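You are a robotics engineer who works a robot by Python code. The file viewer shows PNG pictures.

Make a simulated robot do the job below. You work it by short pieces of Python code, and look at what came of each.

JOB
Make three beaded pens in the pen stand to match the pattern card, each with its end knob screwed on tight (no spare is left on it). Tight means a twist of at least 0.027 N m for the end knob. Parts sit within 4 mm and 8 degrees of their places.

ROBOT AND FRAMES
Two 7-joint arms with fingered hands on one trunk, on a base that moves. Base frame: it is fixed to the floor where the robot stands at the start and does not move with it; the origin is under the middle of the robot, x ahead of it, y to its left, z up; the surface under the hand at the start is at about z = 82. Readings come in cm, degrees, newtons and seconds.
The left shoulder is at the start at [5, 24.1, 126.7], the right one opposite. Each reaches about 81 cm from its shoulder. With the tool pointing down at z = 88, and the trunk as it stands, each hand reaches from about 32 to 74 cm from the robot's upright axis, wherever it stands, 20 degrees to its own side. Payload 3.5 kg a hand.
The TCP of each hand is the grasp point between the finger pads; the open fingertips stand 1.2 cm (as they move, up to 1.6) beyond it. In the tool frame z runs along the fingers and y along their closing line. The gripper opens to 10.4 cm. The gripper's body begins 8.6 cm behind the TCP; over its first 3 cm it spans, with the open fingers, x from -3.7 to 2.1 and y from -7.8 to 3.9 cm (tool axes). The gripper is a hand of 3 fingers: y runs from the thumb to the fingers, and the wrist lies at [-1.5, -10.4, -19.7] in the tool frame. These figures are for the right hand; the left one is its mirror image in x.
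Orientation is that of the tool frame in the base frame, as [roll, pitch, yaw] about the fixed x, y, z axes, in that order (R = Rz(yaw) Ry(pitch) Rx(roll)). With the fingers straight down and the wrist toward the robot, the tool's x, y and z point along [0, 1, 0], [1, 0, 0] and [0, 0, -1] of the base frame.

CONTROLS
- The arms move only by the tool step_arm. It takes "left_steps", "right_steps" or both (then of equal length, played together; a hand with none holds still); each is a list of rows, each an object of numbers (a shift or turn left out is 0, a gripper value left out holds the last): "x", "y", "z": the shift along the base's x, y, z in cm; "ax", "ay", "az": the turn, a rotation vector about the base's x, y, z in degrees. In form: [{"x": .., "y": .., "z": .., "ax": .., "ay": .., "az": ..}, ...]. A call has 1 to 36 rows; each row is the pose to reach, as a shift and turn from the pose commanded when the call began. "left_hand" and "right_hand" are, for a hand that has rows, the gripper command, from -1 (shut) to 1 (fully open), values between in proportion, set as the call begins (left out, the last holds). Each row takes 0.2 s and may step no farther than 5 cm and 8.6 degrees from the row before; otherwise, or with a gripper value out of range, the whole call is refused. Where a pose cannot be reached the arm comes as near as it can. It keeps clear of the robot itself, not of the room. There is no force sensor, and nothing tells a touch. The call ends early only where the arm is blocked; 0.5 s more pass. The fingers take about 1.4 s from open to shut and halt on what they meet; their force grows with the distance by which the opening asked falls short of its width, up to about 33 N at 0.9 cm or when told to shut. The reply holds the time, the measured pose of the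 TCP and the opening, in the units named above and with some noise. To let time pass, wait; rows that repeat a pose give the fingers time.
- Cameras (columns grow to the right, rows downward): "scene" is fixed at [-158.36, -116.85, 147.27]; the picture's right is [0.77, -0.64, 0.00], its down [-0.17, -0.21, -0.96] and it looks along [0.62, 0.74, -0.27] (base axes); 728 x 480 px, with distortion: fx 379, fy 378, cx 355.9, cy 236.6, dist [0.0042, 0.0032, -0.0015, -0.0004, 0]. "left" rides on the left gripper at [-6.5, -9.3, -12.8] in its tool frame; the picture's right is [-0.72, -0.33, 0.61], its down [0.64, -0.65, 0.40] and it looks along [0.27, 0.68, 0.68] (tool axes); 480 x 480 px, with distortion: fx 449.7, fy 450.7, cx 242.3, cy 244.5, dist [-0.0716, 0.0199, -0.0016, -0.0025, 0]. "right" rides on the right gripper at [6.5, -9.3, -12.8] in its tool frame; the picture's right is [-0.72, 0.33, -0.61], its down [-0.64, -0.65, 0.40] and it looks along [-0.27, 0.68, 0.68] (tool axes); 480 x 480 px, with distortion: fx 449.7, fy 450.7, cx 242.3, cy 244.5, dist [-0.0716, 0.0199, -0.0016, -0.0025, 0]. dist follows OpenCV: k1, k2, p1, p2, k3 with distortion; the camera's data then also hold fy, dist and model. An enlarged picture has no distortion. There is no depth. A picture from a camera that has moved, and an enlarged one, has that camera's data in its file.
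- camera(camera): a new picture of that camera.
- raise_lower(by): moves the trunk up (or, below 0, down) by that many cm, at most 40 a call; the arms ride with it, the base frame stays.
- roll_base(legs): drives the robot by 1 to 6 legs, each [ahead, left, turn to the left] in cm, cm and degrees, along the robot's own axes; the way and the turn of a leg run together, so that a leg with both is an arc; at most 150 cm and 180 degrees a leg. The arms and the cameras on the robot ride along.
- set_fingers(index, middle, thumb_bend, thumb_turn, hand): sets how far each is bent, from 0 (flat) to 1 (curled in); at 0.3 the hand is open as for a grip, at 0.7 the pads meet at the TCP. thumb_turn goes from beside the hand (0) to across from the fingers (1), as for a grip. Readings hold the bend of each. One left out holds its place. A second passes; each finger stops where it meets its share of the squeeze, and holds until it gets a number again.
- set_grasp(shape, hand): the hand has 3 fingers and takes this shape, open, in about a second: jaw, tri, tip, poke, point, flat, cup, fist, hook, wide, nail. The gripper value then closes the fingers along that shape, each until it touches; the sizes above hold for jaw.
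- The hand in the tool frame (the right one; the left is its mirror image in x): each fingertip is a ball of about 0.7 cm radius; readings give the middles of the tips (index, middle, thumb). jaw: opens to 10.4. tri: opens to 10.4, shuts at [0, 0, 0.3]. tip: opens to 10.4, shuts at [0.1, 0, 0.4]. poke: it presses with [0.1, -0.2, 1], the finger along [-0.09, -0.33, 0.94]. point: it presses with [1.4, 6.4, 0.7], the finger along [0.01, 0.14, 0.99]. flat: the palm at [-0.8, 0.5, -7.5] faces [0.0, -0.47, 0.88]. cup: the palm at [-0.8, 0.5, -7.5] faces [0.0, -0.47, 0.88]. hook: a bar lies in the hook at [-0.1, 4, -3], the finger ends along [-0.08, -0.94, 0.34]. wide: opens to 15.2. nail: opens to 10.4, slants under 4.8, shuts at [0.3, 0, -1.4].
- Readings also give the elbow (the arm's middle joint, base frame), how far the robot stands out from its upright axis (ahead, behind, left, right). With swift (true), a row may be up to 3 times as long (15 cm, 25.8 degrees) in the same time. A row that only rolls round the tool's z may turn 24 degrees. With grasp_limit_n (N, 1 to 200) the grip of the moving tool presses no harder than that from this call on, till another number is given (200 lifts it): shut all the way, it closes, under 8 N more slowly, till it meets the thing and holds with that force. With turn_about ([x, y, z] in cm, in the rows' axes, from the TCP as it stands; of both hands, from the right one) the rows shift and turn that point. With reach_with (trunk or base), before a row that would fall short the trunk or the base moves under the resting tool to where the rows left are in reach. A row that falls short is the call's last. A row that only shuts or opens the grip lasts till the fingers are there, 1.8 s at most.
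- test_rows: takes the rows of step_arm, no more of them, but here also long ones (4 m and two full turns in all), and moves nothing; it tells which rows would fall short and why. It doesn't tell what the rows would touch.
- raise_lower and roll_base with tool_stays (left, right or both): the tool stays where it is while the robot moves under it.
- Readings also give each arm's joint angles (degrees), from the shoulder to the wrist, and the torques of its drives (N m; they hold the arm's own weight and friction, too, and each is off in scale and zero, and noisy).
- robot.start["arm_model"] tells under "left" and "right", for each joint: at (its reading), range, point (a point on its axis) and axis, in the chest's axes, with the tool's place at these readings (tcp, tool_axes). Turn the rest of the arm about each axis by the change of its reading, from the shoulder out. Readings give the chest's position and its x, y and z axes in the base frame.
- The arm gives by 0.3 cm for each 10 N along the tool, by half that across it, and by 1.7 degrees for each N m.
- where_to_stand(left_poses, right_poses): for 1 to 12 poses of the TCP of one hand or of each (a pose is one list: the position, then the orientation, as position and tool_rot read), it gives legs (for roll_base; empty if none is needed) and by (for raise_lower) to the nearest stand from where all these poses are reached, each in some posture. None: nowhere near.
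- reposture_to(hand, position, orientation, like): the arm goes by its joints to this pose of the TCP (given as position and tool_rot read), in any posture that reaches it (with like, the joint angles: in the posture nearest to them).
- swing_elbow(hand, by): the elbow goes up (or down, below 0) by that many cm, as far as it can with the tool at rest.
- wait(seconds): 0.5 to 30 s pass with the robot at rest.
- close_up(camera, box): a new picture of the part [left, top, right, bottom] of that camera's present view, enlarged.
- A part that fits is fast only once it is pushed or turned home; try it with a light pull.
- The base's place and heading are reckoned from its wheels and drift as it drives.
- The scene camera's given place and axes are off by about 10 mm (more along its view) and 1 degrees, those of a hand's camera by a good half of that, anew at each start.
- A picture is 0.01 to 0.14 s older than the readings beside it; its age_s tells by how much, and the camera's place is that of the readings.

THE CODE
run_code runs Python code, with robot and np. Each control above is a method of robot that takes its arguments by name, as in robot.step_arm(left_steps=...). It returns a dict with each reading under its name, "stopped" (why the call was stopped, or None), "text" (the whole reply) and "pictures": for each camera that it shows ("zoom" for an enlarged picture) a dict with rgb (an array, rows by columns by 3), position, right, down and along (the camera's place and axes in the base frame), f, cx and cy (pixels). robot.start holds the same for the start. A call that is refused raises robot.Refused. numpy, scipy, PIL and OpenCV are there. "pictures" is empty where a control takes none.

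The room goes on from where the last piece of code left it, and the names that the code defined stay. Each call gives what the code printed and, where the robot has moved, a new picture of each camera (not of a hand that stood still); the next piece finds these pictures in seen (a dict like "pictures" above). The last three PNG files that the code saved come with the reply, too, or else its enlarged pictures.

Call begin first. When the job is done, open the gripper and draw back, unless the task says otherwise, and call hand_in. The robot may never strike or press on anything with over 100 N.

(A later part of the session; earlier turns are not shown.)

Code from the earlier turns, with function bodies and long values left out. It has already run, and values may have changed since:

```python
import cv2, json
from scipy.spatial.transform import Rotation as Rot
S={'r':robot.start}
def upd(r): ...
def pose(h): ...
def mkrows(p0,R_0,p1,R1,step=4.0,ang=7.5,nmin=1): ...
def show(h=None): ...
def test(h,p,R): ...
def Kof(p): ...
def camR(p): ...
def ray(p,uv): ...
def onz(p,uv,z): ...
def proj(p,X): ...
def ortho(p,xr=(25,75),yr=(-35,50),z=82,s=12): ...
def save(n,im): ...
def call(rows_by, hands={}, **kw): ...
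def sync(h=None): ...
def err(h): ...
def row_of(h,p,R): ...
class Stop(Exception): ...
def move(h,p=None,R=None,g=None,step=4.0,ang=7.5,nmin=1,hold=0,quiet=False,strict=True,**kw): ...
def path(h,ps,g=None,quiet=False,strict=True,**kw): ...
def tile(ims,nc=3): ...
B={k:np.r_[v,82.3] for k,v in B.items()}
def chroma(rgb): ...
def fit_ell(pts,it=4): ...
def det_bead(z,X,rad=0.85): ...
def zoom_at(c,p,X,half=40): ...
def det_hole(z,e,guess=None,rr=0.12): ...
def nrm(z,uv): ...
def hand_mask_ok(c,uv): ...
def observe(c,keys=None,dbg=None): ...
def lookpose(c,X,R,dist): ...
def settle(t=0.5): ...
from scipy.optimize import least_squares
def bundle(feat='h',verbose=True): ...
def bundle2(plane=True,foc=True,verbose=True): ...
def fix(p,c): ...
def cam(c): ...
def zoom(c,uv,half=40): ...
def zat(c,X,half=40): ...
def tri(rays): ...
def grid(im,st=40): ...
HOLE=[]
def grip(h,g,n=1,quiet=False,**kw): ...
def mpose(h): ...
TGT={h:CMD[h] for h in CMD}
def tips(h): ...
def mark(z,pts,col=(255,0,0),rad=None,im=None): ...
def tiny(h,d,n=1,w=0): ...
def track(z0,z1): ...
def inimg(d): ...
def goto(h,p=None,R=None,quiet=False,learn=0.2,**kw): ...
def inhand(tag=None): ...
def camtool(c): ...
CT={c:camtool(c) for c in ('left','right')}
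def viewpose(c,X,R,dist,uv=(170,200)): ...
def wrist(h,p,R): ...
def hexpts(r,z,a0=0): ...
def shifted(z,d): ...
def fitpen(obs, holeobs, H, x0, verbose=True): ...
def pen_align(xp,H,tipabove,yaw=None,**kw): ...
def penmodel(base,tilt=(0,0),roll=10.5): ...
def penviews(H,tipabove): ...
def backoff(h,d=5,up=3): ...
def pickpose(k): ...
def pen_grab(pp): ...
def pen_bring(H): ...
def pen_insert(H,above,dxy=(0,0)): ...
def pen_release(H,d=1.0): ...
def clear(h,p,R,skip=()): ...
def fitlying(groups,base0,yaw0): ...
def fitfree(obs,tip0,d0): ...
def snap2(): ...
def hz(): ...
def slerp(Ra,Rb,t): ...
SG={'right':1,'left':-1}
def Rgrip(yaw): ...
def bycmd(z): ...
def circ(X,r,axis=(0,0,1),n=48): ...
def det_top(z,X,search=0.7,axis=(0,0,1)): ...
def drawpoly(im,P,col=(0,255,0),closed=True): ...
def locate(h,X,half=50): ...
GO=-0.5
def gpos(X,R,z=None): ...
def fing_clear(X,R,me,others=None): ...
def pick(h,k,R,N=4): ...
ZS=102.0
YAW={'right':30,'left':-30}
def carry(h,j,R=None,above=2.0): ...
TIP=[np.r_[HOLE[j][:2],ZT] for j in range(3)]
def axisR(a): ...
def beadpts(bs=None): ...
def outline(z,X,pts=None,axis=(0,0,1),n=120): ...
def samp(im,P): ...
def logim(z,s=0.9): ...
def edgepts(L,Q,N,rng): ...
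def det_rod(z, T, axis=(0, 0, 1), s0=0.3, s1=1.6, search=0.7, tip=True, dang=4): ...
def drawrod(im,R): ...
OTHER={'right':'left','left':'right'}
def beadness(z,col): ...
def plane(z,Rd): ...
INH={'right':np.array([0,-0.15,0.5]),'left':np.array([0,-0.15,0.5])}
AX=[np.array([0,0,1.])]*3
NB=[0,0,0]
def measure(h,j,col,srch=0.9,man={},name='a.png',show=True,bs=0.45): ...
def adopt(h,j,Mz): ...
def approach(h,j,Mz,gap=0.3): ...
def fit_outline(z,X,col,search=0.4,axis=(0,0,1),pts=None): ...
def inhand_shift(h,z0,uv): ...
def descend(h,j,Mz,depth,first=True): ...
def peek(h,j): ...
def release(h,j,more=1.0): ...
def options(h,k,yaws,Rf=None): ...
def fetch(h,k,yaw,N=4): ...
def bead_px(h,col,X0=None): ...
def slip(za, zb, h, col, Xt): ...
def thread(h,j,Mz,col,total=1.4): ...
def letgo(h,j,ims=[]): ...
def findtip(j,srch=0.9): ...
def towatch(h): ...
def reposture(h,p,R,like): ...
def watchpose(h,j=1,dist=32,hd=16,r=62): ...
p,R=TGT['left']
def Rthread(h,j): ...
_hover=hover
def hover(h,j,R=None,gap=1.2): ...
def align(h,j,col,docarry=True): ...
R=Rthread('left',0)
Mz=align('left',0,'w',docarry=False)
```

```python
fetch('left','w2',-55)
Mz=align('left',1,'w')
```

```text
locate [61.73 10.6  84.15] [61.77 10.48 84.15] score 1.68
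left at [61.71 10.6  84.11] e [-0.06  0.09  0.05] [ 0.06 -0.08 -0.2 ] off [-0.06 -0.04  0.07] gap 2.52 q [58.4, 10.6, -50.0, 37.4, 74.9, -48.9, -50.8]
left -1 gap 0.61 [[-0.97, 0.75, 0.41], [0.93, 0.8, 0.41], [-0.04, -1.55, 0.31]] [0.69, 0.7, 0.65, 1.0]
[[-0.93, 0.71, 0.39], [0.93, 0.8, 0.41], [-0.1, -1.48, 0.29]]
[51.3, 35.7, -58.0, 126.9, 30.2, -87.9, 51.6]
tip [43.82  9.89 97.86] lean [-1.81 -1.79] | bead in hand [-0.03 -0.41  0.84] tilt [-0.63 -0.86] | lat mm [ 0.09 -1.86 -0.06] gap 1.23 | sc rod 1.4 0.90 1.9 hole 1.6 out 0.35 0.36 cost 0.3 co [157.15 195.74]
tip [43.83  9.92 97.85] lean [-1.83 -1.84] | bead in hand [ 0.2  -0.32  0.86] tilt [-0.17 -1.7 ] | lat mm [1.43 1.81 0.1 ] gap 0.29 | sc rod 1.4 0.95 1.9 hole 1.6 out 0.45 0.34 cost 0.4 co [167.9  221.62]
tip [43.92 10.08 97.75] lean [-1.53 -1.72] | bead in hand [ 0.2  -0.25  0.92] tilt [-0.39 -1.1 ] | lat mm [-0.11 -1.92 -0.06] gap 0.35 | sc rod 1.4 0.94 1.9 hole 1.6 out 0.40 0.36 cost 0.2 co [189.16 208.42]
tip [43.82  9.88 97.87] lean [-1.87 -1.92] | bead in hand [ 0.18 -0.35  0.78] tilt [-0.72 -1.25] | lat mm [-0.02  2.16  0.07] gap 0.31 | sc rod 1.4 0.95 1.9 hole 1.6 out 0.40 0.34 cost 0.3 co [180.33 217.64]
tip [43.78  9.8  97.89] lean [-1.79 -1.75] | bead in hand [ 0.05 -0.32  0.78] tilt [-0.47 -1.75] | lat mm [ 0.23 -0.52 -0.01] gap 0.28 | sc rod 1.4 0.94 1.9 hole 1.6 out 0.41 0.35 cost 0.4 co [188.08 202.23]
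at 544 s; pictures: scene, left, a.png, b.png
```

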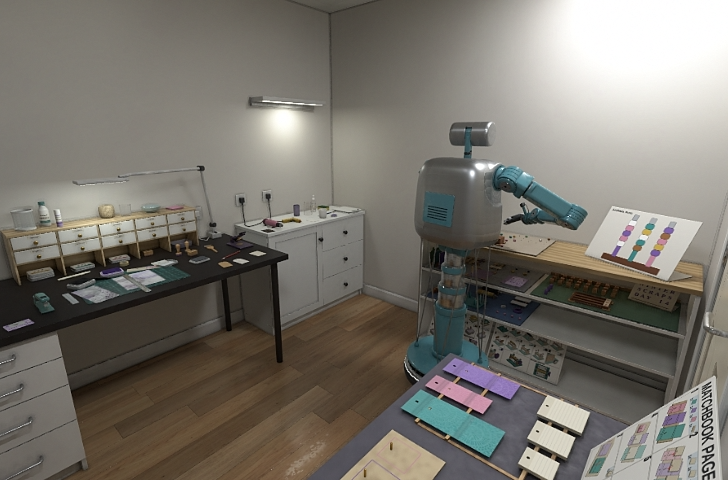

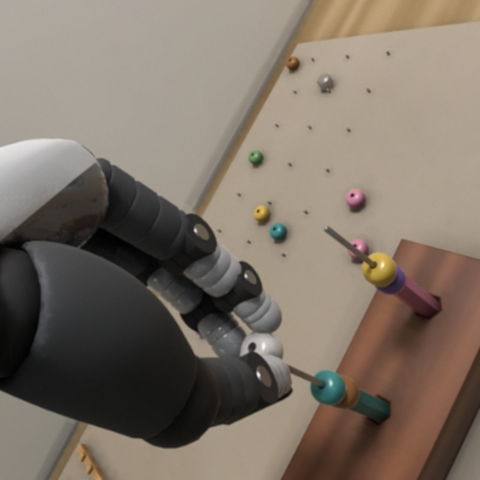

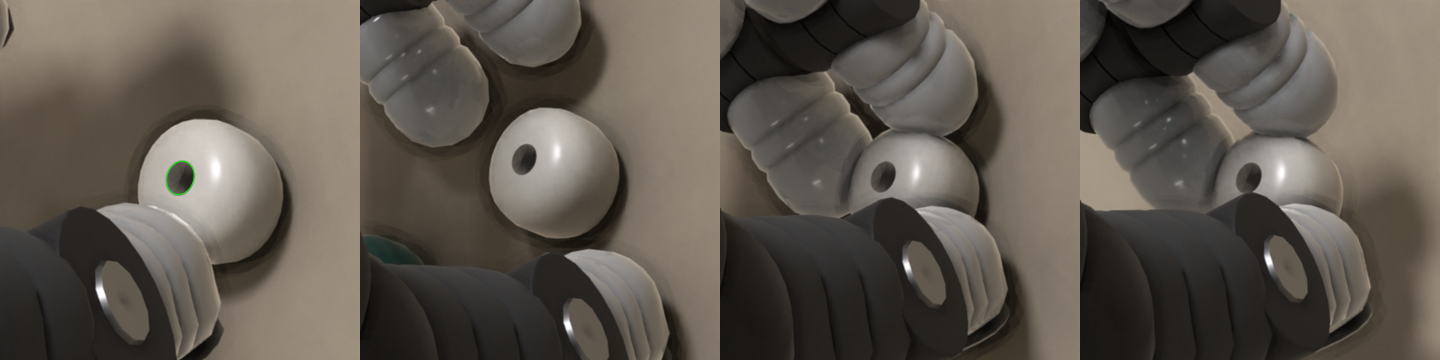

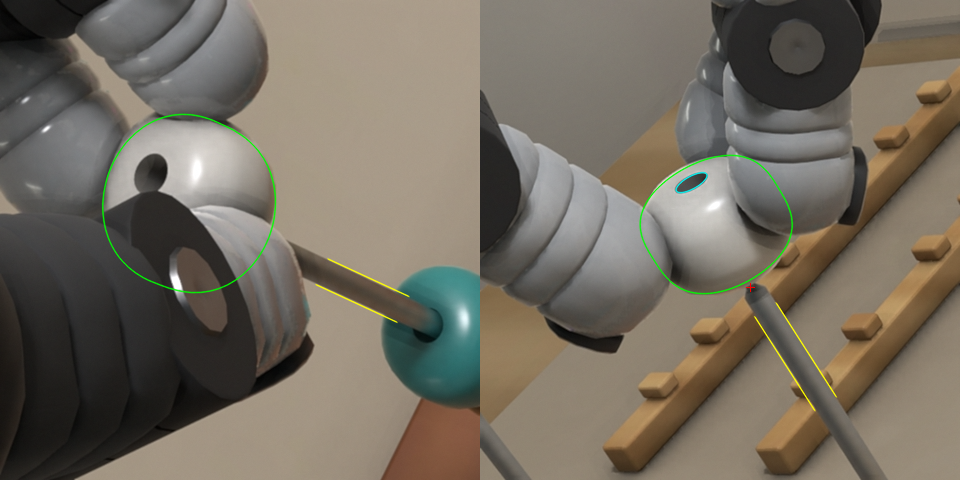

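```python
thread('left',1,Mz,'w'); del B['w2']
def approach(h,j,Mz,gap=0.3):
    adopt(h,j,Mz); near=Mz['gap']-gap<0.4
    d=-Mz['lat']*(0.75 if near else 1)+(gap-Mz['gap'])*AX[j]; p=TGT[h][0]
    side=np.array([0.35,0.35*SG[h],0])
    if near: goto(h,p+[0,0,0.5],quiet=True,learn=0)
    goto(h,p+d+0.9*AX[j]+side,step=0.6,quiet=True,learn=0); goto(h,p+d+0.4*AX[j],step=0.25,quiet=True,learn=0); goto(h,p+d,step=0.15,quiet=True,learn=0); settle()
options('left','y2',[-60,30,45,60]); options('right','y2',[30,45,60,90,100])
```

```text
slip 0.004
slip 0.004
y2 -60 {'rod': (6.9, 0.0, 1.0), 'stand': (10.3, 0.0), 'wall': (9.0, 6.0)} (-0.37, 1.07) left hand would fall short: row 3 (row 3: the arm is stretched; short 
y2 30 {'rod': (5.6, 2.0, 2.0), 'stand': (11.0, 3.0), 'wall': (7.5, 9.0)} (0.86, 0.61) left hand would fall short: row 3 (row 3: the arm is stretched; short 
y2 45 {'rod': (8.0, 2.0, 2.0), 'stand': (11.5, 3.0), 'wall': (7.8, 9.0)} (0.55, 1.22) left hand would fall short: row 4 (row 4: the arm is stretched; short 
y2 60 {'rod': (10.7, 2.0, 2.0), 'stand': (12.5, 3.0), 'wall': (8.3, 9.0)} (0.17, 1.63) left hand would fall short: row 4 (row 4: the arm is stretched; short 
y2 30 {'rod': (4.1, 0.0, 2.0), 'stand': (9.1, 0.0), 'wall': (7.7, 9.0)} (0.86, 0.61) right hand would fall short: row 4 (row 4: the arm is stretched; short
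y2 45 {'rod': (4.9, 0.0, 2.0), 'stand': (9.0, 0.0), 'wall': (8.1, 9.0)} (0.55, 1.22) right hand would fall short: row 4 (row 4: the arm is stretched; short
y2 60 {'rod': (7.6, 0.0, 2.0), 'stand': (10.0, 0.0), 'wall': (8.6, 9.0)} (0.17, 1.63) right hand would fall short: row 4 (row 4: the arm is stretched; short
y2 90 {'rod': (14.7, 0.0, 2.0), 'stand': (14.5, 0.0), 'wall': (7.2, 2.0)} (-0.46, 1.02) right hand would fall short: row 4, 5 (row 4: the arm is stretched; sh
y2 100 {'rod': (17.0, 0.0, 2.0), 'stand': (15.3, 7.0), 'wall': (5.2, 2.0)} (-0.62, 0.77) right hand would fall short: row 3, 4, 5 (row 3: the arm is stretched;
at 553 s; pictures: scene, left, c.png
```

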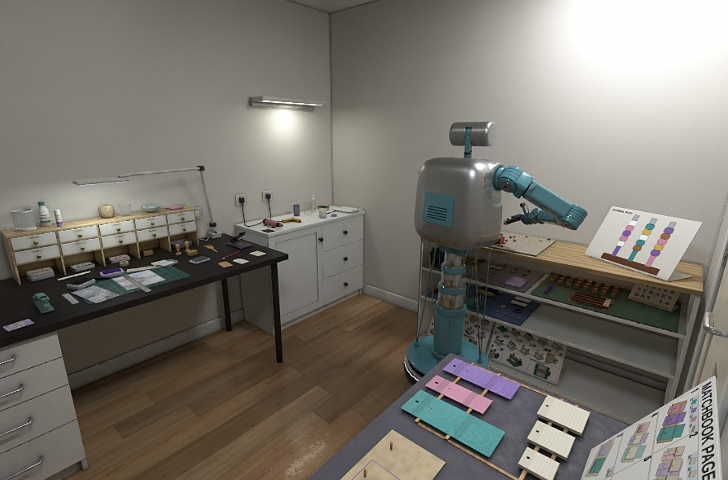

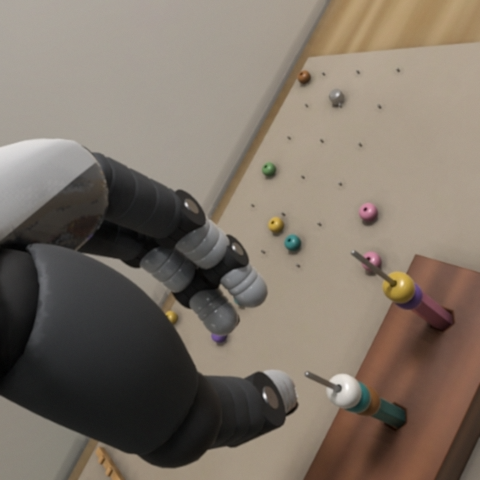

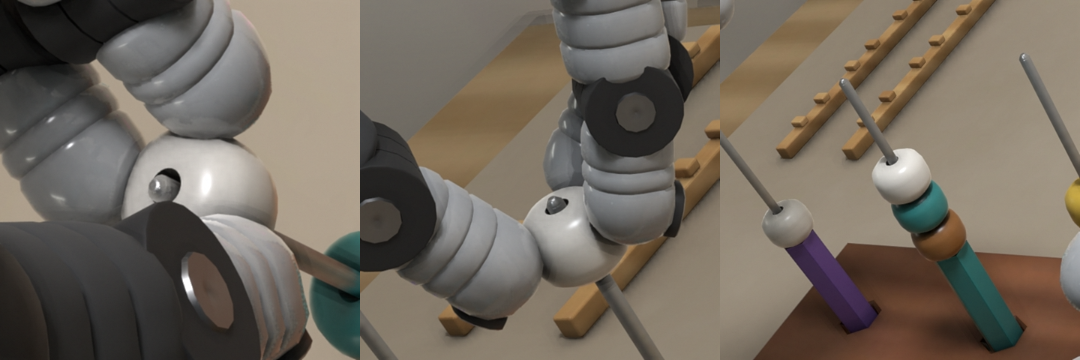

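```python
goto('left',[52,14,105],quiet=True)
def trunk(by):
    r=upd(robot.raise_lower(by=by,tool_stays='both')); print(r['stopped'],r['chest position'],r['chest axes'][0],r['robot x, y, heading'])
    for h in SG: print(h,pose(h)[0]-TGT[h][0],Rot.from_matrix(pose(h)[1]@TGT[h][1].T).as_rotvec(degrees=True),r[h+'_joint angles'],r[h+'_elbow'])
trunk(-8)
options('left','y2',[20,30,40]); options('left','t1',[-35]); options('left','w1',[20,35])
def forearm(h):
    p,R=pose(h); w=wrist(h,p,R); e=np.array(S['r'][h+'_elbow']); P=w+np.linspace(0,1,30)[:,None]*(e-w)
    return round(float(min(np.linalg.norm(q-np.r_[T[:2],np.clip(q[2],87,99.3)]) for q in P for T in TIP)-5),1)
print(forearm('left'),forearm('right'))
```

```text
None [4.99, 0.03, 119.21] [0.9904, 0.0, -0.1384] [-0.13, 0.16, -0.1]
right [ 0.04 -0.01  0.02] [ 0.01 -0.39 -0.01] [43.6, 60.1, -56.7, 131.5, 66.8, -25.8, 65.7] [18.13, -48.92, 105.79]
left [ 0.08 -0.1   0.01] [-0.03 -0.09 -0.05] [71.9, 36.4, -46.9, 116.6, 51.2, -93.9, 41.1] [30.77, 40.32, 109.92]
y2 20 {'rod': (4.6, 2.0, 2.0), 'stand': (10.9, 3.0), 'wall': (7.4, 9.0)} (0.82, 0.18) every row is in reach
y2 30 {'rod': (5.6, 2.0, 2.0), 'stand': (11.0, 3.0), 'wall': (7.5, 9.0)} (0.86, 0.61) every row is in reach
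y2 40 {'rod': (7.1, 2.0, 2.0), 'stand': (11.3, 3.0), 'wall': (7.7, 9.0)} (0.65, 1.05) every row is in reach
t1 -35 {'rod': (3.7, 0.0, 1.0), 'stand': (9.0, 0.0), 'wall': (9.0, 9.0)} (2.27, 1.66) every row is in reach
w1 20 {'rod': (8.3, 2.0, 0.0), 'stand': (13.5, 0.0), 'wall': (2.7, 9.0)} (12.12, 0.66) every row is in reach
w1 35 {'rod': (9.1, 2.0, 1.0), 'stand': (13.9, 2.0), 'wall': (2.9, 9.0)} (12.08, 1.28) every row is in reach
17.6 27.9
at 556 s; pictures: scene, left
```

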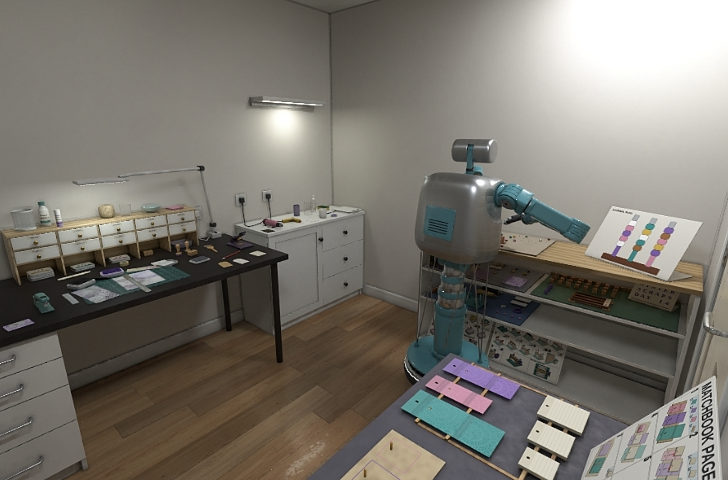

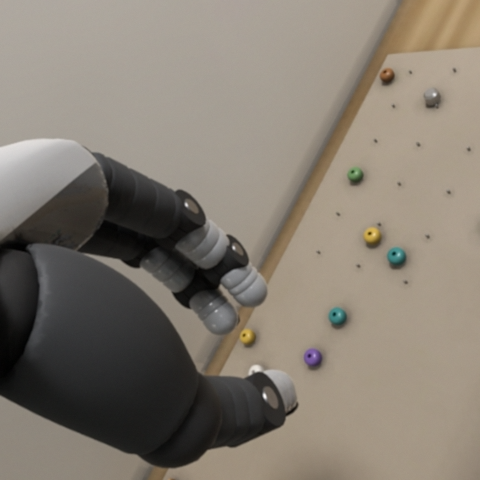

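```python
def fetch(h,k,yaw,N=4):
    R=Rgrip(yaw) if np.isscalar(yaw) else yaw; X=B[k]
    p=TGT[h][0]
    if p[2]<ZS-0.5: goto(h,np.r_[p[:2],ZS],quiet=True)
    goto(h,np.r_[gpos(X,R)[:2],ZS],R,quiet=True)
    if abs(S['r'][h+'_finger_gap']-2.5)>0.35: grip(h,GO)
    for dz,need in ((10,5),(6,4.5),(3.5,3.5)):
        goto(h,gpos(X,R)+[0,0,dz],step=3,quiet=True); f=forearm(h); print('forearm',f,S['r'][h+'_elbow'],end='; ')
        if f<need: raise Stop()
    pick(h,k,R,N)
fetch('left','y2',35)
```

```text
forearm 9.6 [36.65, 18.65, 114.4]; forearm 6.6 [36.18, 17.73, 112.59]; forearm 4.6 [35.51, 16.91, 111.2]; locate [66.49  4.24 84.15] [66.48  4.14 84.15] score 1.48
left at [66.46  4.23 84.26] e [-0.08 -0.01  0.2 ] [-0.08 -0.06  0.1 ] off [-0.11 -0.07 -0.01] gap 2.77 q [79.2, -12.3, -85.5, 28.5, 32.7, -72.4, 87.9]
left -1 gap 0.27 [[-0.9, 0.84, 0.38], [0.95, 0.73, 0.5], [0.0, -1.51, 0.42]] [0.68, 0.7, 0.68, 1.0]
[[-0.9, 0.84, 0.38], [0.95, 0.73, 0.5], [-0.02, -1.47, 0.43]]
at 568 s; pictures: scene, left, a.png
```

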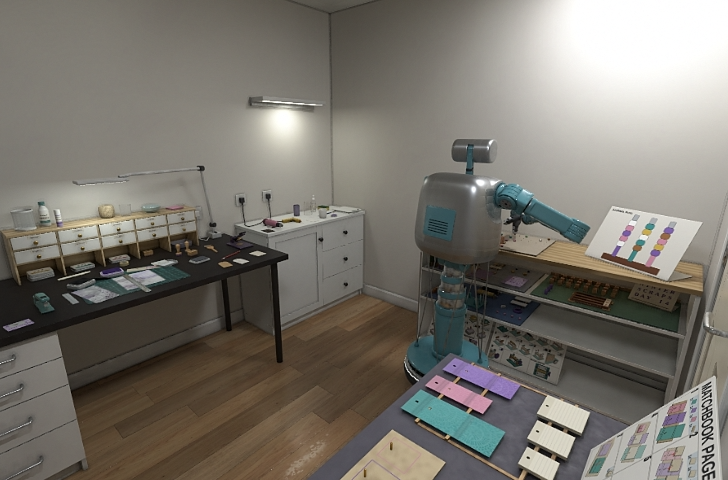

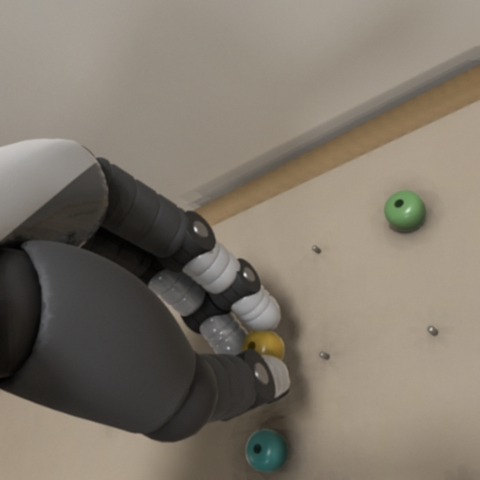

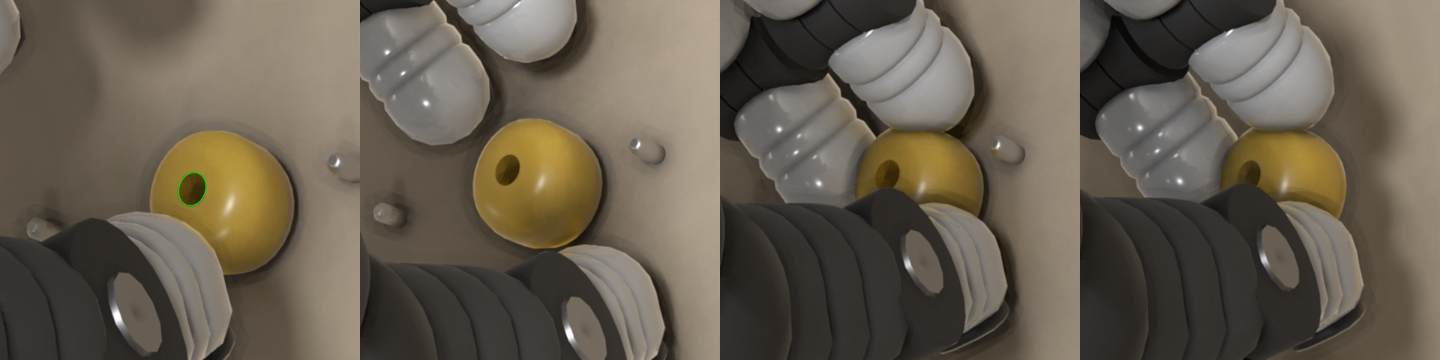

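```python
STK={}
def leanof(j,T):
    a=(T-np.r_[HOLE[j][:2]+[-0.12,0.0],82.8]); return a/np.linalg.norm(a)
def rect(z,T,ax,side,ar,sr):
    A,Sg=np.meshgrid(ar,sr); P=T+A[...,None]*side-Sg[...,None]*ax
    return samp(logim(z,0.8),proj(z,P.reshape(-1,3)).reshape(A.shape+(2,))).astype('f4')
def stack_ref(h,j,T,ax):
    z=zat(h,T-4.0*ax,60); side=np.cross(ax,T-z['position']); side/=np.linalg.norm(side)
    STK[h,j]=dict(T=T.copy(),ax=ax.copy(),side=side,im=rect(z,T,ax,side,np.arange(-0.9,0.901,0.015),np.arange(3.2,5.6,0.015)))
def stack_shift(h,j):
    K=STK[h,j]; z=zat(h,K['T']-4.0*K['ax'],60)
    im=rect(z,K['T'],K['ax'],K['side'],np.arange(-1.5,1.501,0.015),np.arange(2.6,6.2,0.015))
    m=cv2.matchTemplate(im,K['im'],cv2.TM_CCOEFF_NORMED); _,mx,_,(x,y)=cv2.minMaxLoc(m)
    return -(x*0.015-0.6)*K['side'],mx
def measure(h,j,col,srch=0.9,man={},name='a.png',show=True,bs=0.45,knob=False):
    w=OTHER[h]; p,R=TGT[h]; Xb=p+R@INH[h]; T=TIP[j]
    zo=zat(h,(Xb+T)/2-[0,0,0.3],60); zw=zat(w,(Xb+T)/2+[0,0,0.2],40)
    free=6.5-1.2*NB[j]; gap=Xb[2]-0.6-T[2]; short=NB[j]>=3
    Rw_=det_rod(zw,T,AX[j],s0=0.3,s1=min(1.8,free-0.6),search=srch,dang=2 if short else 4)
    if 'tip' in man: Rw_['tip']=np.array(man['tip'],float)
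    o,d=ray(zw,Rw_['tip']); ow,nw=plane(zw,Rw_); Ro=None; ms=1
    if not short or gap>1.8:
        s0=float(np.clip(1.9-gap,0.35,1.7)); s1=min(s0+2,free-0.5)
        Ro=det_rod(zo,T,AX[j],s0=s0,s1=s1,search=srch,tip=False,dang=1 if short else 4)
        oo,no=plane(zo,Ro); T=o+d*np.dot(oo-o,no)/np.dot(d,no); ax=np.cross(no,nw); ax*=np.sign(ax[2])/np.linalg.norm(ax)
        if short: ax=leanof(j,T); stack_ref(h,j,T,ax)
    else:
        sh_,ms=stack_shift(h,j); zo=shifted(zo,sh_); K=STK[h,j]; ax=K['ax']
        T=o+d*np.dot(K['T']-o,K['side'])/np.dot(d,K['side']); print('stack',sh_*10,round(ms,2),'tip moved',(T-K['T'])*10)
    ch,sh,E=det_top(zw,Xb+[0,0,0.6],bs+0.1)
    cw,sw,Qw=fit_outline(zw,Xb,col,bs); co,so,Qo=fit_outline(zo,Xb,col,bs+0.1)
    if 'co' in man: Qo=Qo+np.array(man['co'])-co; co=np.array(man['co'],float)
    if 'cw' in man: Qw=Qw+np.array(man['cw'])-cw; cw=np.array(man['cw'],float)
    pxw=zw['f']/np.dot(Xb-zw['position'],zw['along']); pxo=zo['f']/np.dot(Xb-zo['position'],zo['along'])
    uo=proj(zo,Xb+[0,0,.1])[0]-proj(zo,Xb)[0]; uo/=np.linalg.norm(uo); n_o=np.array([-uo[1],uo[0]])
    def res(x):
        a=np.r_[x[3:5],1]; a/=np.linalg.norm(a); e=(proj(zo,x[:3])[0]-co)/pxo
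        return np.r_[(proj(zw,x[:3]+0.6*a)[0]-ch)/pxw/0.01*(sh>0.8),(proj(zw,x[:3])[0]-cw)/pxw/0.025,e@n_o/0.03,e@uo/0.4,x[3:5]/0.07]
    s=least_squares(res,np.r_[Xb,0,0]); X=s.x[:3]; a=np.r_[s.x[3:5],1]; a/=np.linalg.norm(a)
    bot=X-0.6*a; d=bot-T; g=d@ax; lat=d-g*ax
    Mz=dict(T=T,ax=ax,X=X,a=a,lat=lat,gap=g,zo=zo,zw=zw,co=co,cw=cw,ch=ch,Rw=Rw_,Ro=Ro,inh=R.T@(X-p),cost=s.cost,ok=(Rw_['score']>0.9 and Rw_['ts']>0.35 and sh>0.8 and s.cost<6 and ms>0.7 and abs(T[2]-97.8)<0.3 and (Ro is None or Ro['score']>1.0)))
    print(f"tip {T} lean {np.degrees(ax[:2])} | in hand {Mz['inh']} tilt {np.degrees(a[:2])} | lat mm {lat[:2]*10} gap {g:.2f} | rod {Rw_['score']:.1f} {Rw_['ts']:.2f} {0 if Ro is None else Ro['score']:.1f} hole {sh:.1f} out {sw:.2f} {so:.2f} cost {s.cost:.1f}")
    a_=drawpoly(zo['rgb'].copy(),Qo); b_=drawrod(drawpoly(drawpoly(zw['rgb'].copy(),Qw),E,(0,255,255)),Rw_)
    if Ro is not None: drawrod(a_,Ro)
    else: drawpoly(a_,proj(zo,[T,T-3*ax]),(255,0,0),False)
    Mz['im']=np.hstack([a_,b_])
    if show: save(name,Mz['im'])
    return Mz
def adopt(h,j,Mz):
    TIP[j]=Mz['T'].copy(); INH[h]=Mz['inh'].copy(); AX[j]=Mz['ax'].copy()
def align(h,j,col,docarry=True):
    if docarry: hover(h,j,gap=2.3 if NB[j]>=3 else 1.2)
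    Mz=measure(h,j,col,show=False); ims=[Mz['im']]
    for it in range(5):
        if not Mz['ok']: print('NOT OK'); break
        if it>0 and np.linalg.norm(Mz['lat'])<0.09 and 0.1<Mz['gap']<0.6: break
        approach(h,j,Mz); Mz=measure(h,j,col,srch=0.35,bs=0.3,show=False)
    save('b.png',cv2.resize(np.hstack([ims[0],Mz['im']]),(1440,360),interpolation=cv2.INTER_AREA)); return Mz
Mz=align('left',1,'y')
```

```text
[93.2, 42.3, -81.4, 133.1, 53.4, -83.8, 72.5]
tip [43.81  9.77 97.89] lean [-1.87 -2.13] | in hand [-0.28 -0.23  0.71] tilt [-1.59  0.31] | lat mm [ 0.47 -2.14] gap 2.39 | rod 1.4 0.88 1.9 hole 1.4 out 0.44 0.42 cost 0.2
stack [ 0.35 -1.15 -0.03] 0.97 tip moved [ 0.14  0.05 -0.22]
tip [43.82  9.77 97.87] lean [-1.87 -2.13] | in hand [-0.28 -0.14  0.79] tilt [-0.51 -0.8 ] | lat mm [ 0.59 -0.27] gap 0.24 | rod 1.4 0.89 0.0 hole 1.5 out 0.40 0.38 cost 0.1
at 577 s; pictures: scene, left, b.png
```

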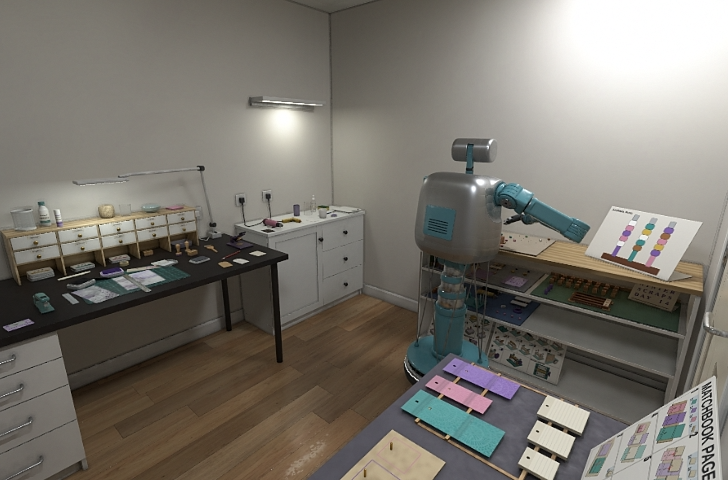

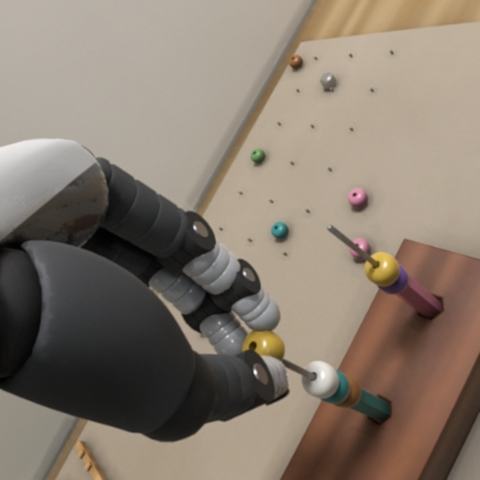

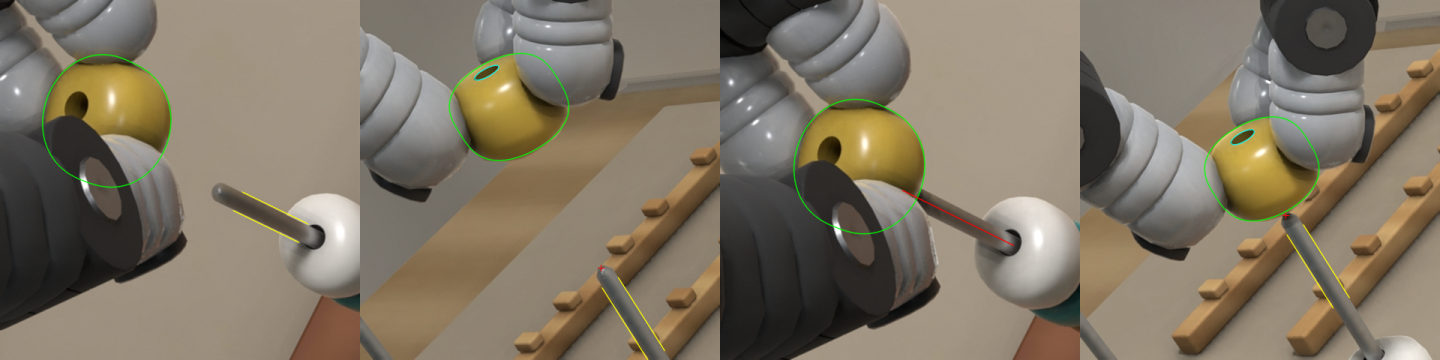

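```python
thread('left',1,Mz,'y'); del B['y2']
fetch('left','t1',-30)
Mz=align('left',1,'t')
```

```text
slip 0.016
slip 0.02
forearm 12.3 [33.73, 37.05, 113.9]; forearm 9.5 [33.49, 36.35, 111.66]; forearm 8.0 [33.8, 36.06, 110.89]; locate [64.46 12.08 84.15] [64.52 12.08 84.15] score 1.83
left at [64.65 12.   84.26] e [ 0.12 -0.05  0.2 ] [ 0.12 -0.19 -0.2 ] off [-0.06 -0.11 -0.  ] gap 2.66 q [77.4, 27.0, -85.1, 68.4, 62.7, -40.4, 18.2]
left -1 gap 0.49 [[-0.98, 0.91, 0.4], [0.94, 1.04, 0.44], [0.0, -1.34, 0.26]] [0.68, 0.67, 0.68, 1.0]
[[-0.98, 0.91, 0.4], [0.94, 1.04, 0.44], [-0.06, -1.24, 0.4]]
[93.7, 43.3, -81.8, 133.8, 53.2, -83.3, 72.6]
tip [43.72  9.83 97.9 ] lean [-2.19 -1.89] | in hand [-0.04 -0.05  0.69] tilt [-4.57  1.81] | lat mm [3.92 2.  ] gap 2.36 | rod 1.3 0.87 1.8 hole 1.5 out 0.40 0.41 cost 1.1
stack [ 0.36 -1.3  -0.03] 0.95 tip moved [ 0.18  0.07 -0.89]
tip [43.74  9.84 97.81] lean [-2.19 -1.89] | in hand [-0.1  -0.05  0.8 ] tilt [-2.15 -0.23] | lat mm [-0.62 -0.45] gap 0.27 | rod 1.4 0.86 0.0 hole 1.6 out 0.46 0.41 cost 0.3
at 607 s; pictures: scene, left, c.png, a.png, b.png
```

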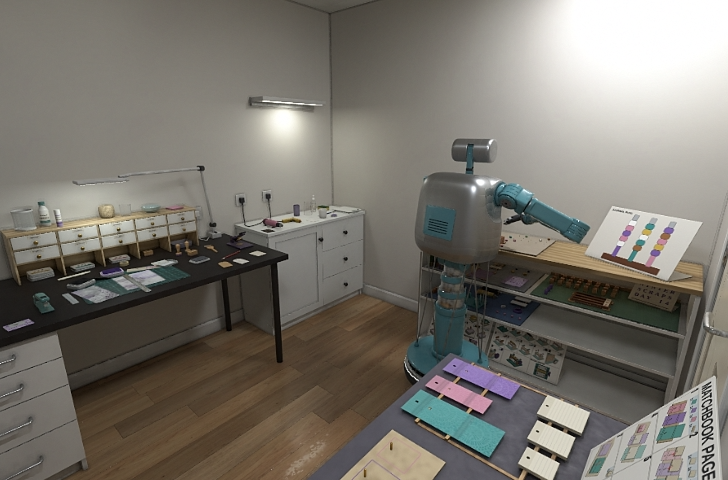

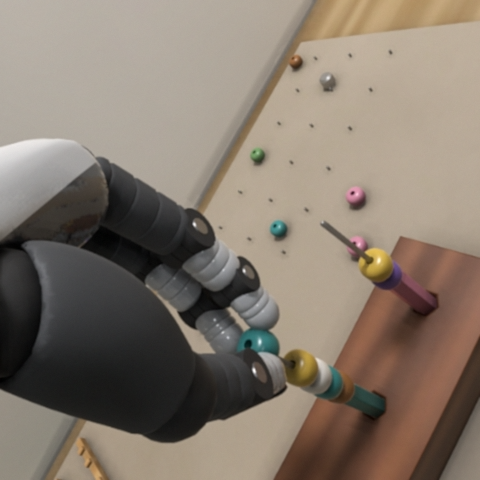

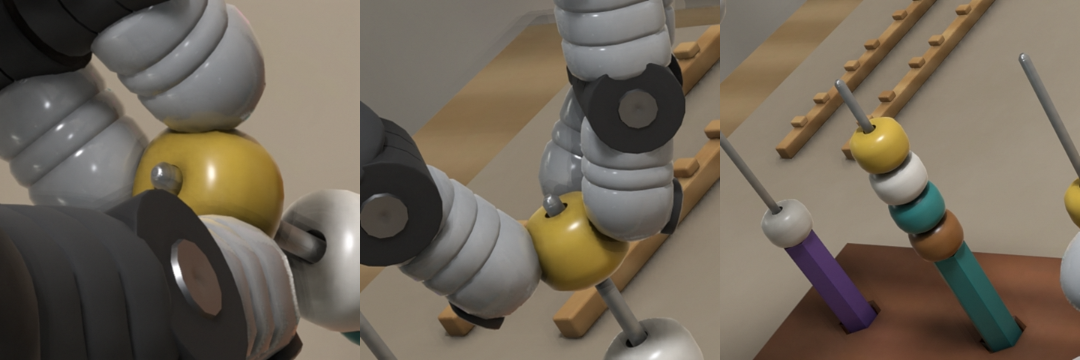

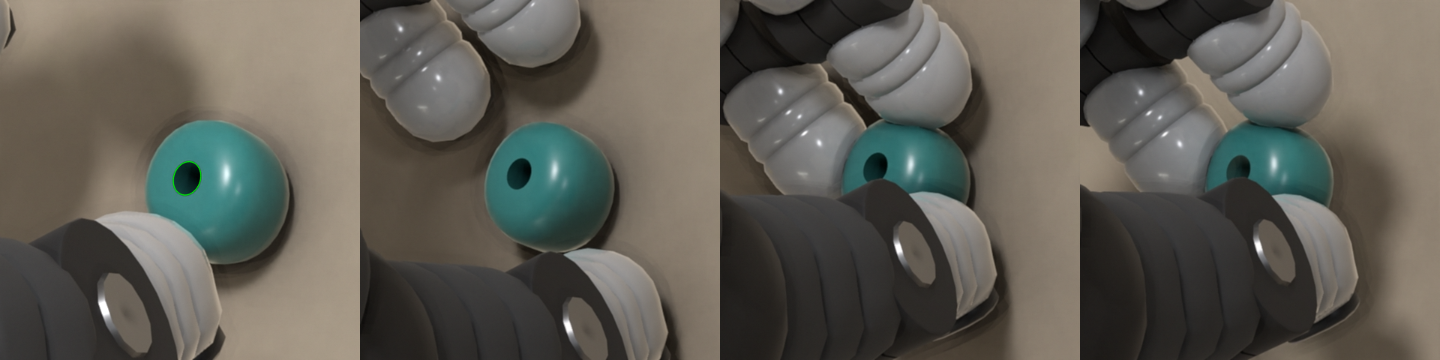

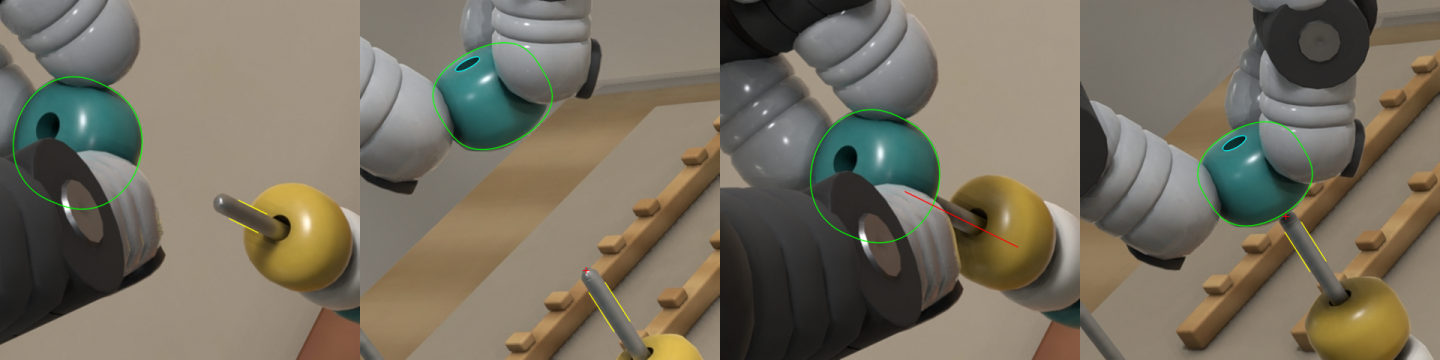

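```python
thread('left',1,Mz,'t',total=1.3); del B['t1']
options('left','k2',[-90,-70,-50,40,60,80]); options('left','k1',[-90,-70,-50,40,60])
```

```text
slip 0.006
slip 0.009
k2 -90 {'rod': (1.6, 0.0, 0.0), 'stand': (3.8, 9.0), 'wall': (15.1, 2.0)} (5.67, 0.92) every row is in reach
k2 -70 {'rod': (-2.1, 0.0, 1.0), 'stand': (3.0, 8.0), 'wall': (19.0, 2.0)} (5.06, 0.43) every row is in reach
k2 -50 {'rod': (-0.1, 2.0, 1.0), 'stand': (1.9, 8.0), 'wall': (21.0, 6.0)} (4.52, 0.67) every row is in reach
k2 40 {'rod': (0.8, 3.0, 2.0), 'stand': (1.3, 8.0), 'wall': (19.7, 9.0)} (4.46, 2.49) every row is in reach
k2 60 {'rod': (3.3, 3.0, 2.0), 'stand': (2.6, 8.0), 'wall': (20.4, 9.0)} (4.43, 2.98) every row is in reach
k2 80 {'rod': (5.1, 5.0, 2.0), 'stand': (3.7, 11.0), 'wall': (19.1, 0.0)} (4.77, 2.23) every row is in reach
k1 -90 {'rod': (3.1, 0.0, 1.0), 'stand': (6.5, 7.0), 'wall': (12.6, 2.0)} (3.25, 1.79) every row is in reach
k1 -70 {'rod': (0.5, 0.0, 1.0), 'stand': (5.4, 7.0), 'wall': (16.5, 2.0)} (2.6, 1.04) every row is in reach
k1 -50 {'rod': (-2.3, 0.0, 2.0), 'stand': (4.4, 8.0), 'wall': (18.5, 6.0)} (2.15, 0.68) every row is in reach
k1 40 {'rod': (5.5, 3.0, 2.0), 'stand': (5.9, 8.0), 'wall': (17.2, 9.0)} (2.14, 2.59) every row is in reach
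k1 60 {'rod': (8.0, 3.0, 2.0), 'stand': (7.0, 6.0), 'wall': (17.9, 9.0)} (1.96, 2.11) every row is in reach
at 616 s; pictures: scene, left, c.png
```

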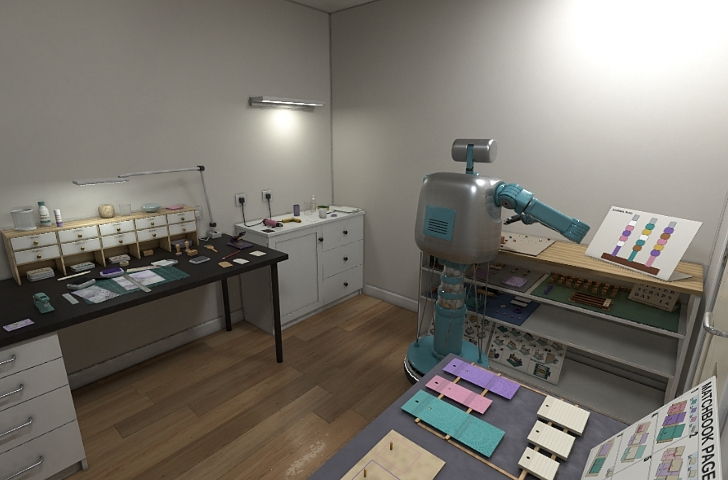

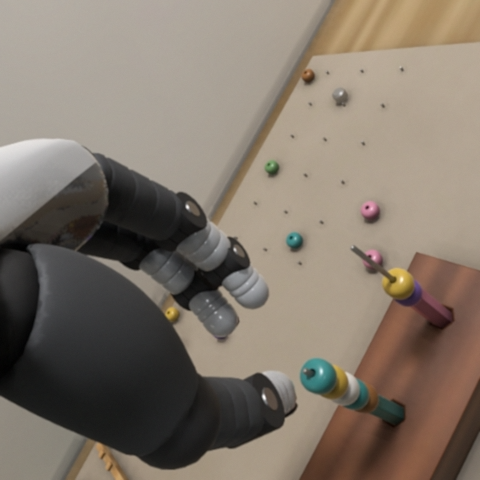

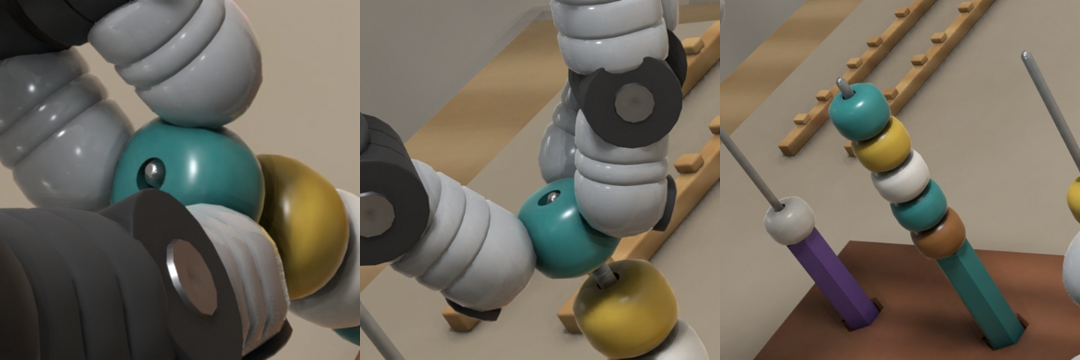

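```python
p,R,cp,d=watchpose('left'); print(p,cp,clear('left',p,R))
goto('left',[46,24,104],quiet=True); goto('left',[42,28,103],R,quiet=True); goto('left',p); grip('left',-0.9,quiet=True)
goto('right',[45,-12,104],quiet=True); goto('right',[52,-8,104],Rgrip(40))
fetch('right','k1',52)
```

```text
[36.22 25.45 99.76] [ 29.98  35.6  111.65] {'rod': (8.8, 10.0, 0.0), 'stand': (14.0, 10.0), 'wall': (31.5, 6.0), 'mat': (17.7, 6.0)}
left at [36.22 25.29 99.77] e [-0.   -0.16  0.01] [-0.08  0.07  0.21] off [-0.02 -0.17 -0.  ] gap 2.59 q [64.9, 95.2, -83.0, 119.1, 164.3, -35.9, -28.3]
right at [ 52.2   -7.96 104.03] e [0.2  0.04 0.03] [-0.2   0.09 -0.2 ] off [-0.09  0.27  0.03] gap 0.56 q [86.3, 37.4, -67.6, 109.1, 66.7, -72.5, 29.4]
right -0.5 gap 2.55 [[0.81, 2.0, 0.42], [-0.97, 2.05, 0.36], [0.02, -2.1, 0.26]] [0.6, 0.6, 0.61, 1.0]
forearm 16.3 [34.58, -32.79, 110.4]; forearm 14.1 [34.17, -32.17, 108.5]; forearm 12.9 [33.82, -31.91, 107.73]; locate [57.96 -0.9  84.15] [57.87 -1.09 84.15] score 1.1
right at [58.06 -1.1  84.26] e [ 0.09 -0.19  0.2 ] [-0.14 -0.02  0.1 ] off [-0.17  0.21  0.  ] gap 2.61 q [70.7, 19.3, -76.5, 74.4, 63.6, -46.8, 0.9]
right -1 gap 0.39 [[0.9, 1.18, 0.32], [-0.87, 0.72, 0.38], [-0.02, -1.35, 0.42]] [0.66, 0.7, 0.68, 1.0]
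[[0.91, 1.18, 0.5], [-0.87, 0.72, 0.38], [-0.02, -1.35, 0.42]]
at 637 s; pictures: scene, right, left, a.png
```

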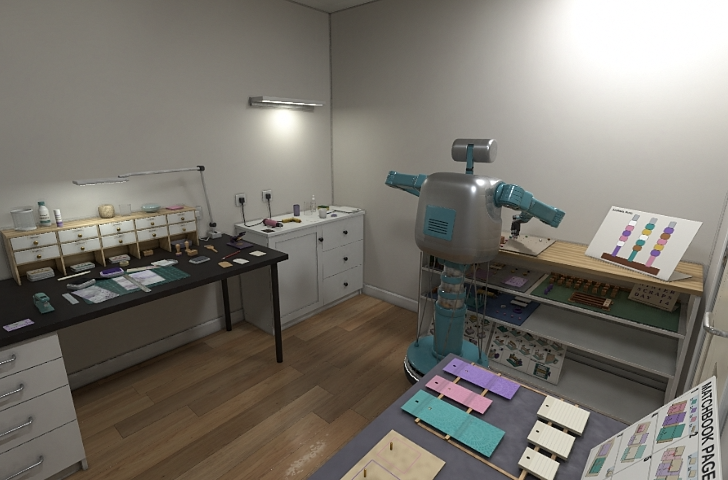

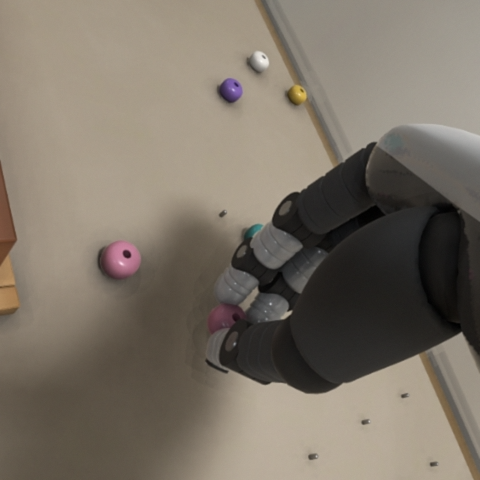

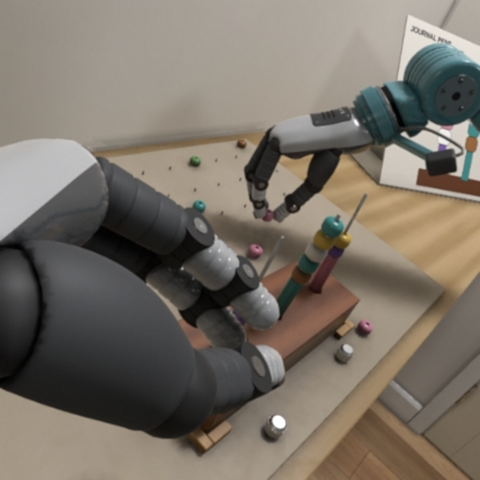

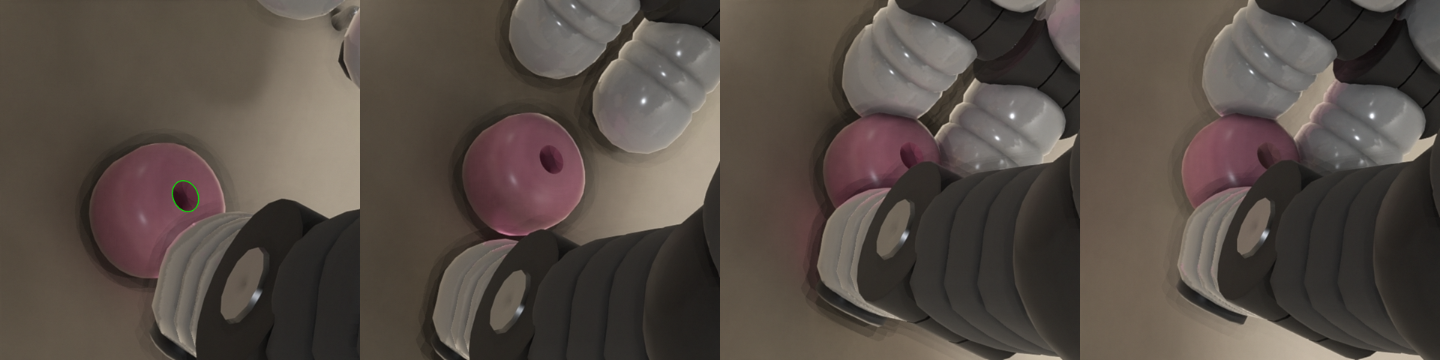

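```python
goto('right',np.r_[TGT['right'][0][:2],ZS],step=2.5,quiet=True)
t=test('right',TIP[0]+[0,0,1.5],Rthread('right',0)); print(t)
assert t.startswith('every')
Mz=align('right',0,'k')
```

```text
every row is in reach
right fingertips at the last pose, as now bent (base frame): [[43.3, 17.9, 98.7], [43.7, 16.2, 98.8], [41.6, 16.1, 98.7]]
[97.4, -7.8, -88.5, 95.4, 50.6, -82.9, 79.3]
tip [42.84 16.61 97.76] lean [-1.82  0.04] | in hand [0.12 0.06 0.81] tilt [-0.5  -1.05] | lat mm [-3.03  6.39] gap 1.38 | rod 1.9 0.86 1.9 hole 1.9 out 0.31 0.37 cost 0.1
tip [42.76 16.72 97.79] lean [-1.78 -0.03] | in hand [0.2  0.02 0.82] tilt [-1.   -0.26] | lat mm [ 0.16 -0.67] gap 0.26 | rod 1.9 0.85 1.9 hole 1.9 out 0.36 0.37 cost 0.1
at 646 s; pictures: scene, right, b.png
```

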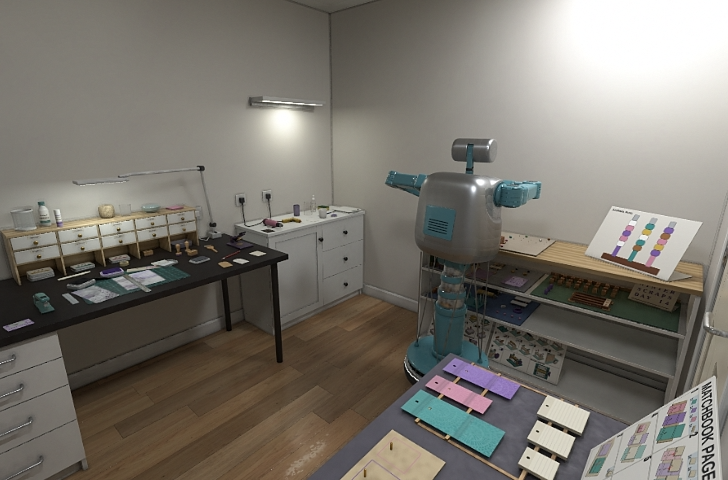

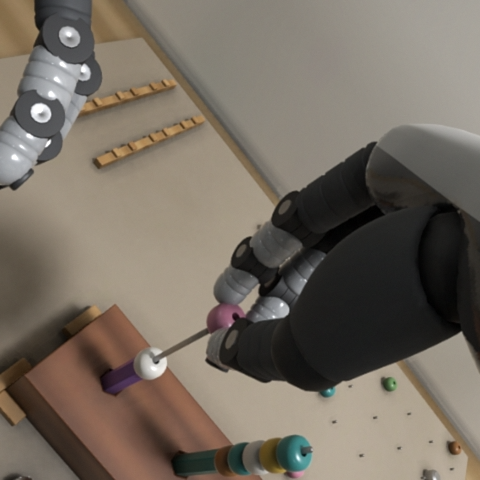

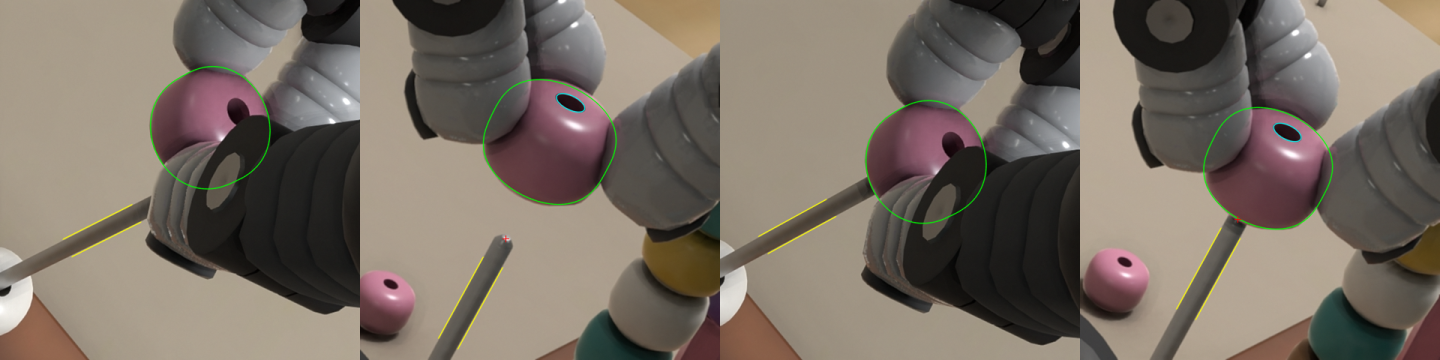

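```python
thread('right',0,Mz,'k'); del B['k1']
options('right','k2',[70,80])
fetch('right','k2',75)
Mz=align('right',2,'k')
```

```text
slip 0.062
slip 0.073
k2 70 {'rod': (5.7, 7.0, 2.0), 'stand': (2.6, 8.0), 'wall': (21.0, 6.0)} (4.55, 5.29) every row is in reach
k2 80 {'rod': (5.9, 6.0, 2.0), 'stand': (3.2, 8.0), 'wall': (21.0, 6.0)} (4.77, 5.7) every row is in reach
forearm 15.5 [35.76, -30.88, 112.93]; forearm 13.1 [35.67, -30.57, 110.6]; forearm 11.9 [34.96, -29.86, 109.85]; locate [54.62  2.67 84.15] [54.82  2.46 84.15] score 1.07
right at [54.71  2.74 84.14] e [0.01 0.07 0.08] [ 0.32  0.02 -0.1 ] off [-0.13  0.21  0.05] gap 2.75 q [75.1, 15.2, -83.1, 68.1, 89.1, -46.2, -31.0]
right -1 gap 0.61 [[0.93, 1.03, 0.43], [-0.87, 0.79, 0.47], [0.03, -1.44, 0.3]] [0.68, 0.69, 0.66, 1.0]
[[0.93, 1.03, 0.43], [-0.87, 0.79, 0.47], [-0.03, -1.25, 0.29]]
[97.4, 14.5, -88.9, 113.6, 50.4, -84.6, 82.0]
tip [45.84  4.27 97.77] lean [1.05 2.15] | in hand [0.   0.07 0.91] tilt [-2.43  0.27] | lat mm [-0.92 -0.64] gap 1.13 | rod 1.9 0.93 1.9 hole 1.7 out 0.48 0.33 cost 0.5
tip [45.84  4.27 97.78] lean [1.05 2.14] | in hand [-0.03  0.06  0.91] tilt [-1.92  0.41] | lat mm [-0.01 -0.44] gap 0.30 | rod 1.9 0.90 2.0 hole 1.7 out 0.52 0.33 cost 0.5
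at 676 s; pictures: scene, right, c.png, a.png, b.png
```

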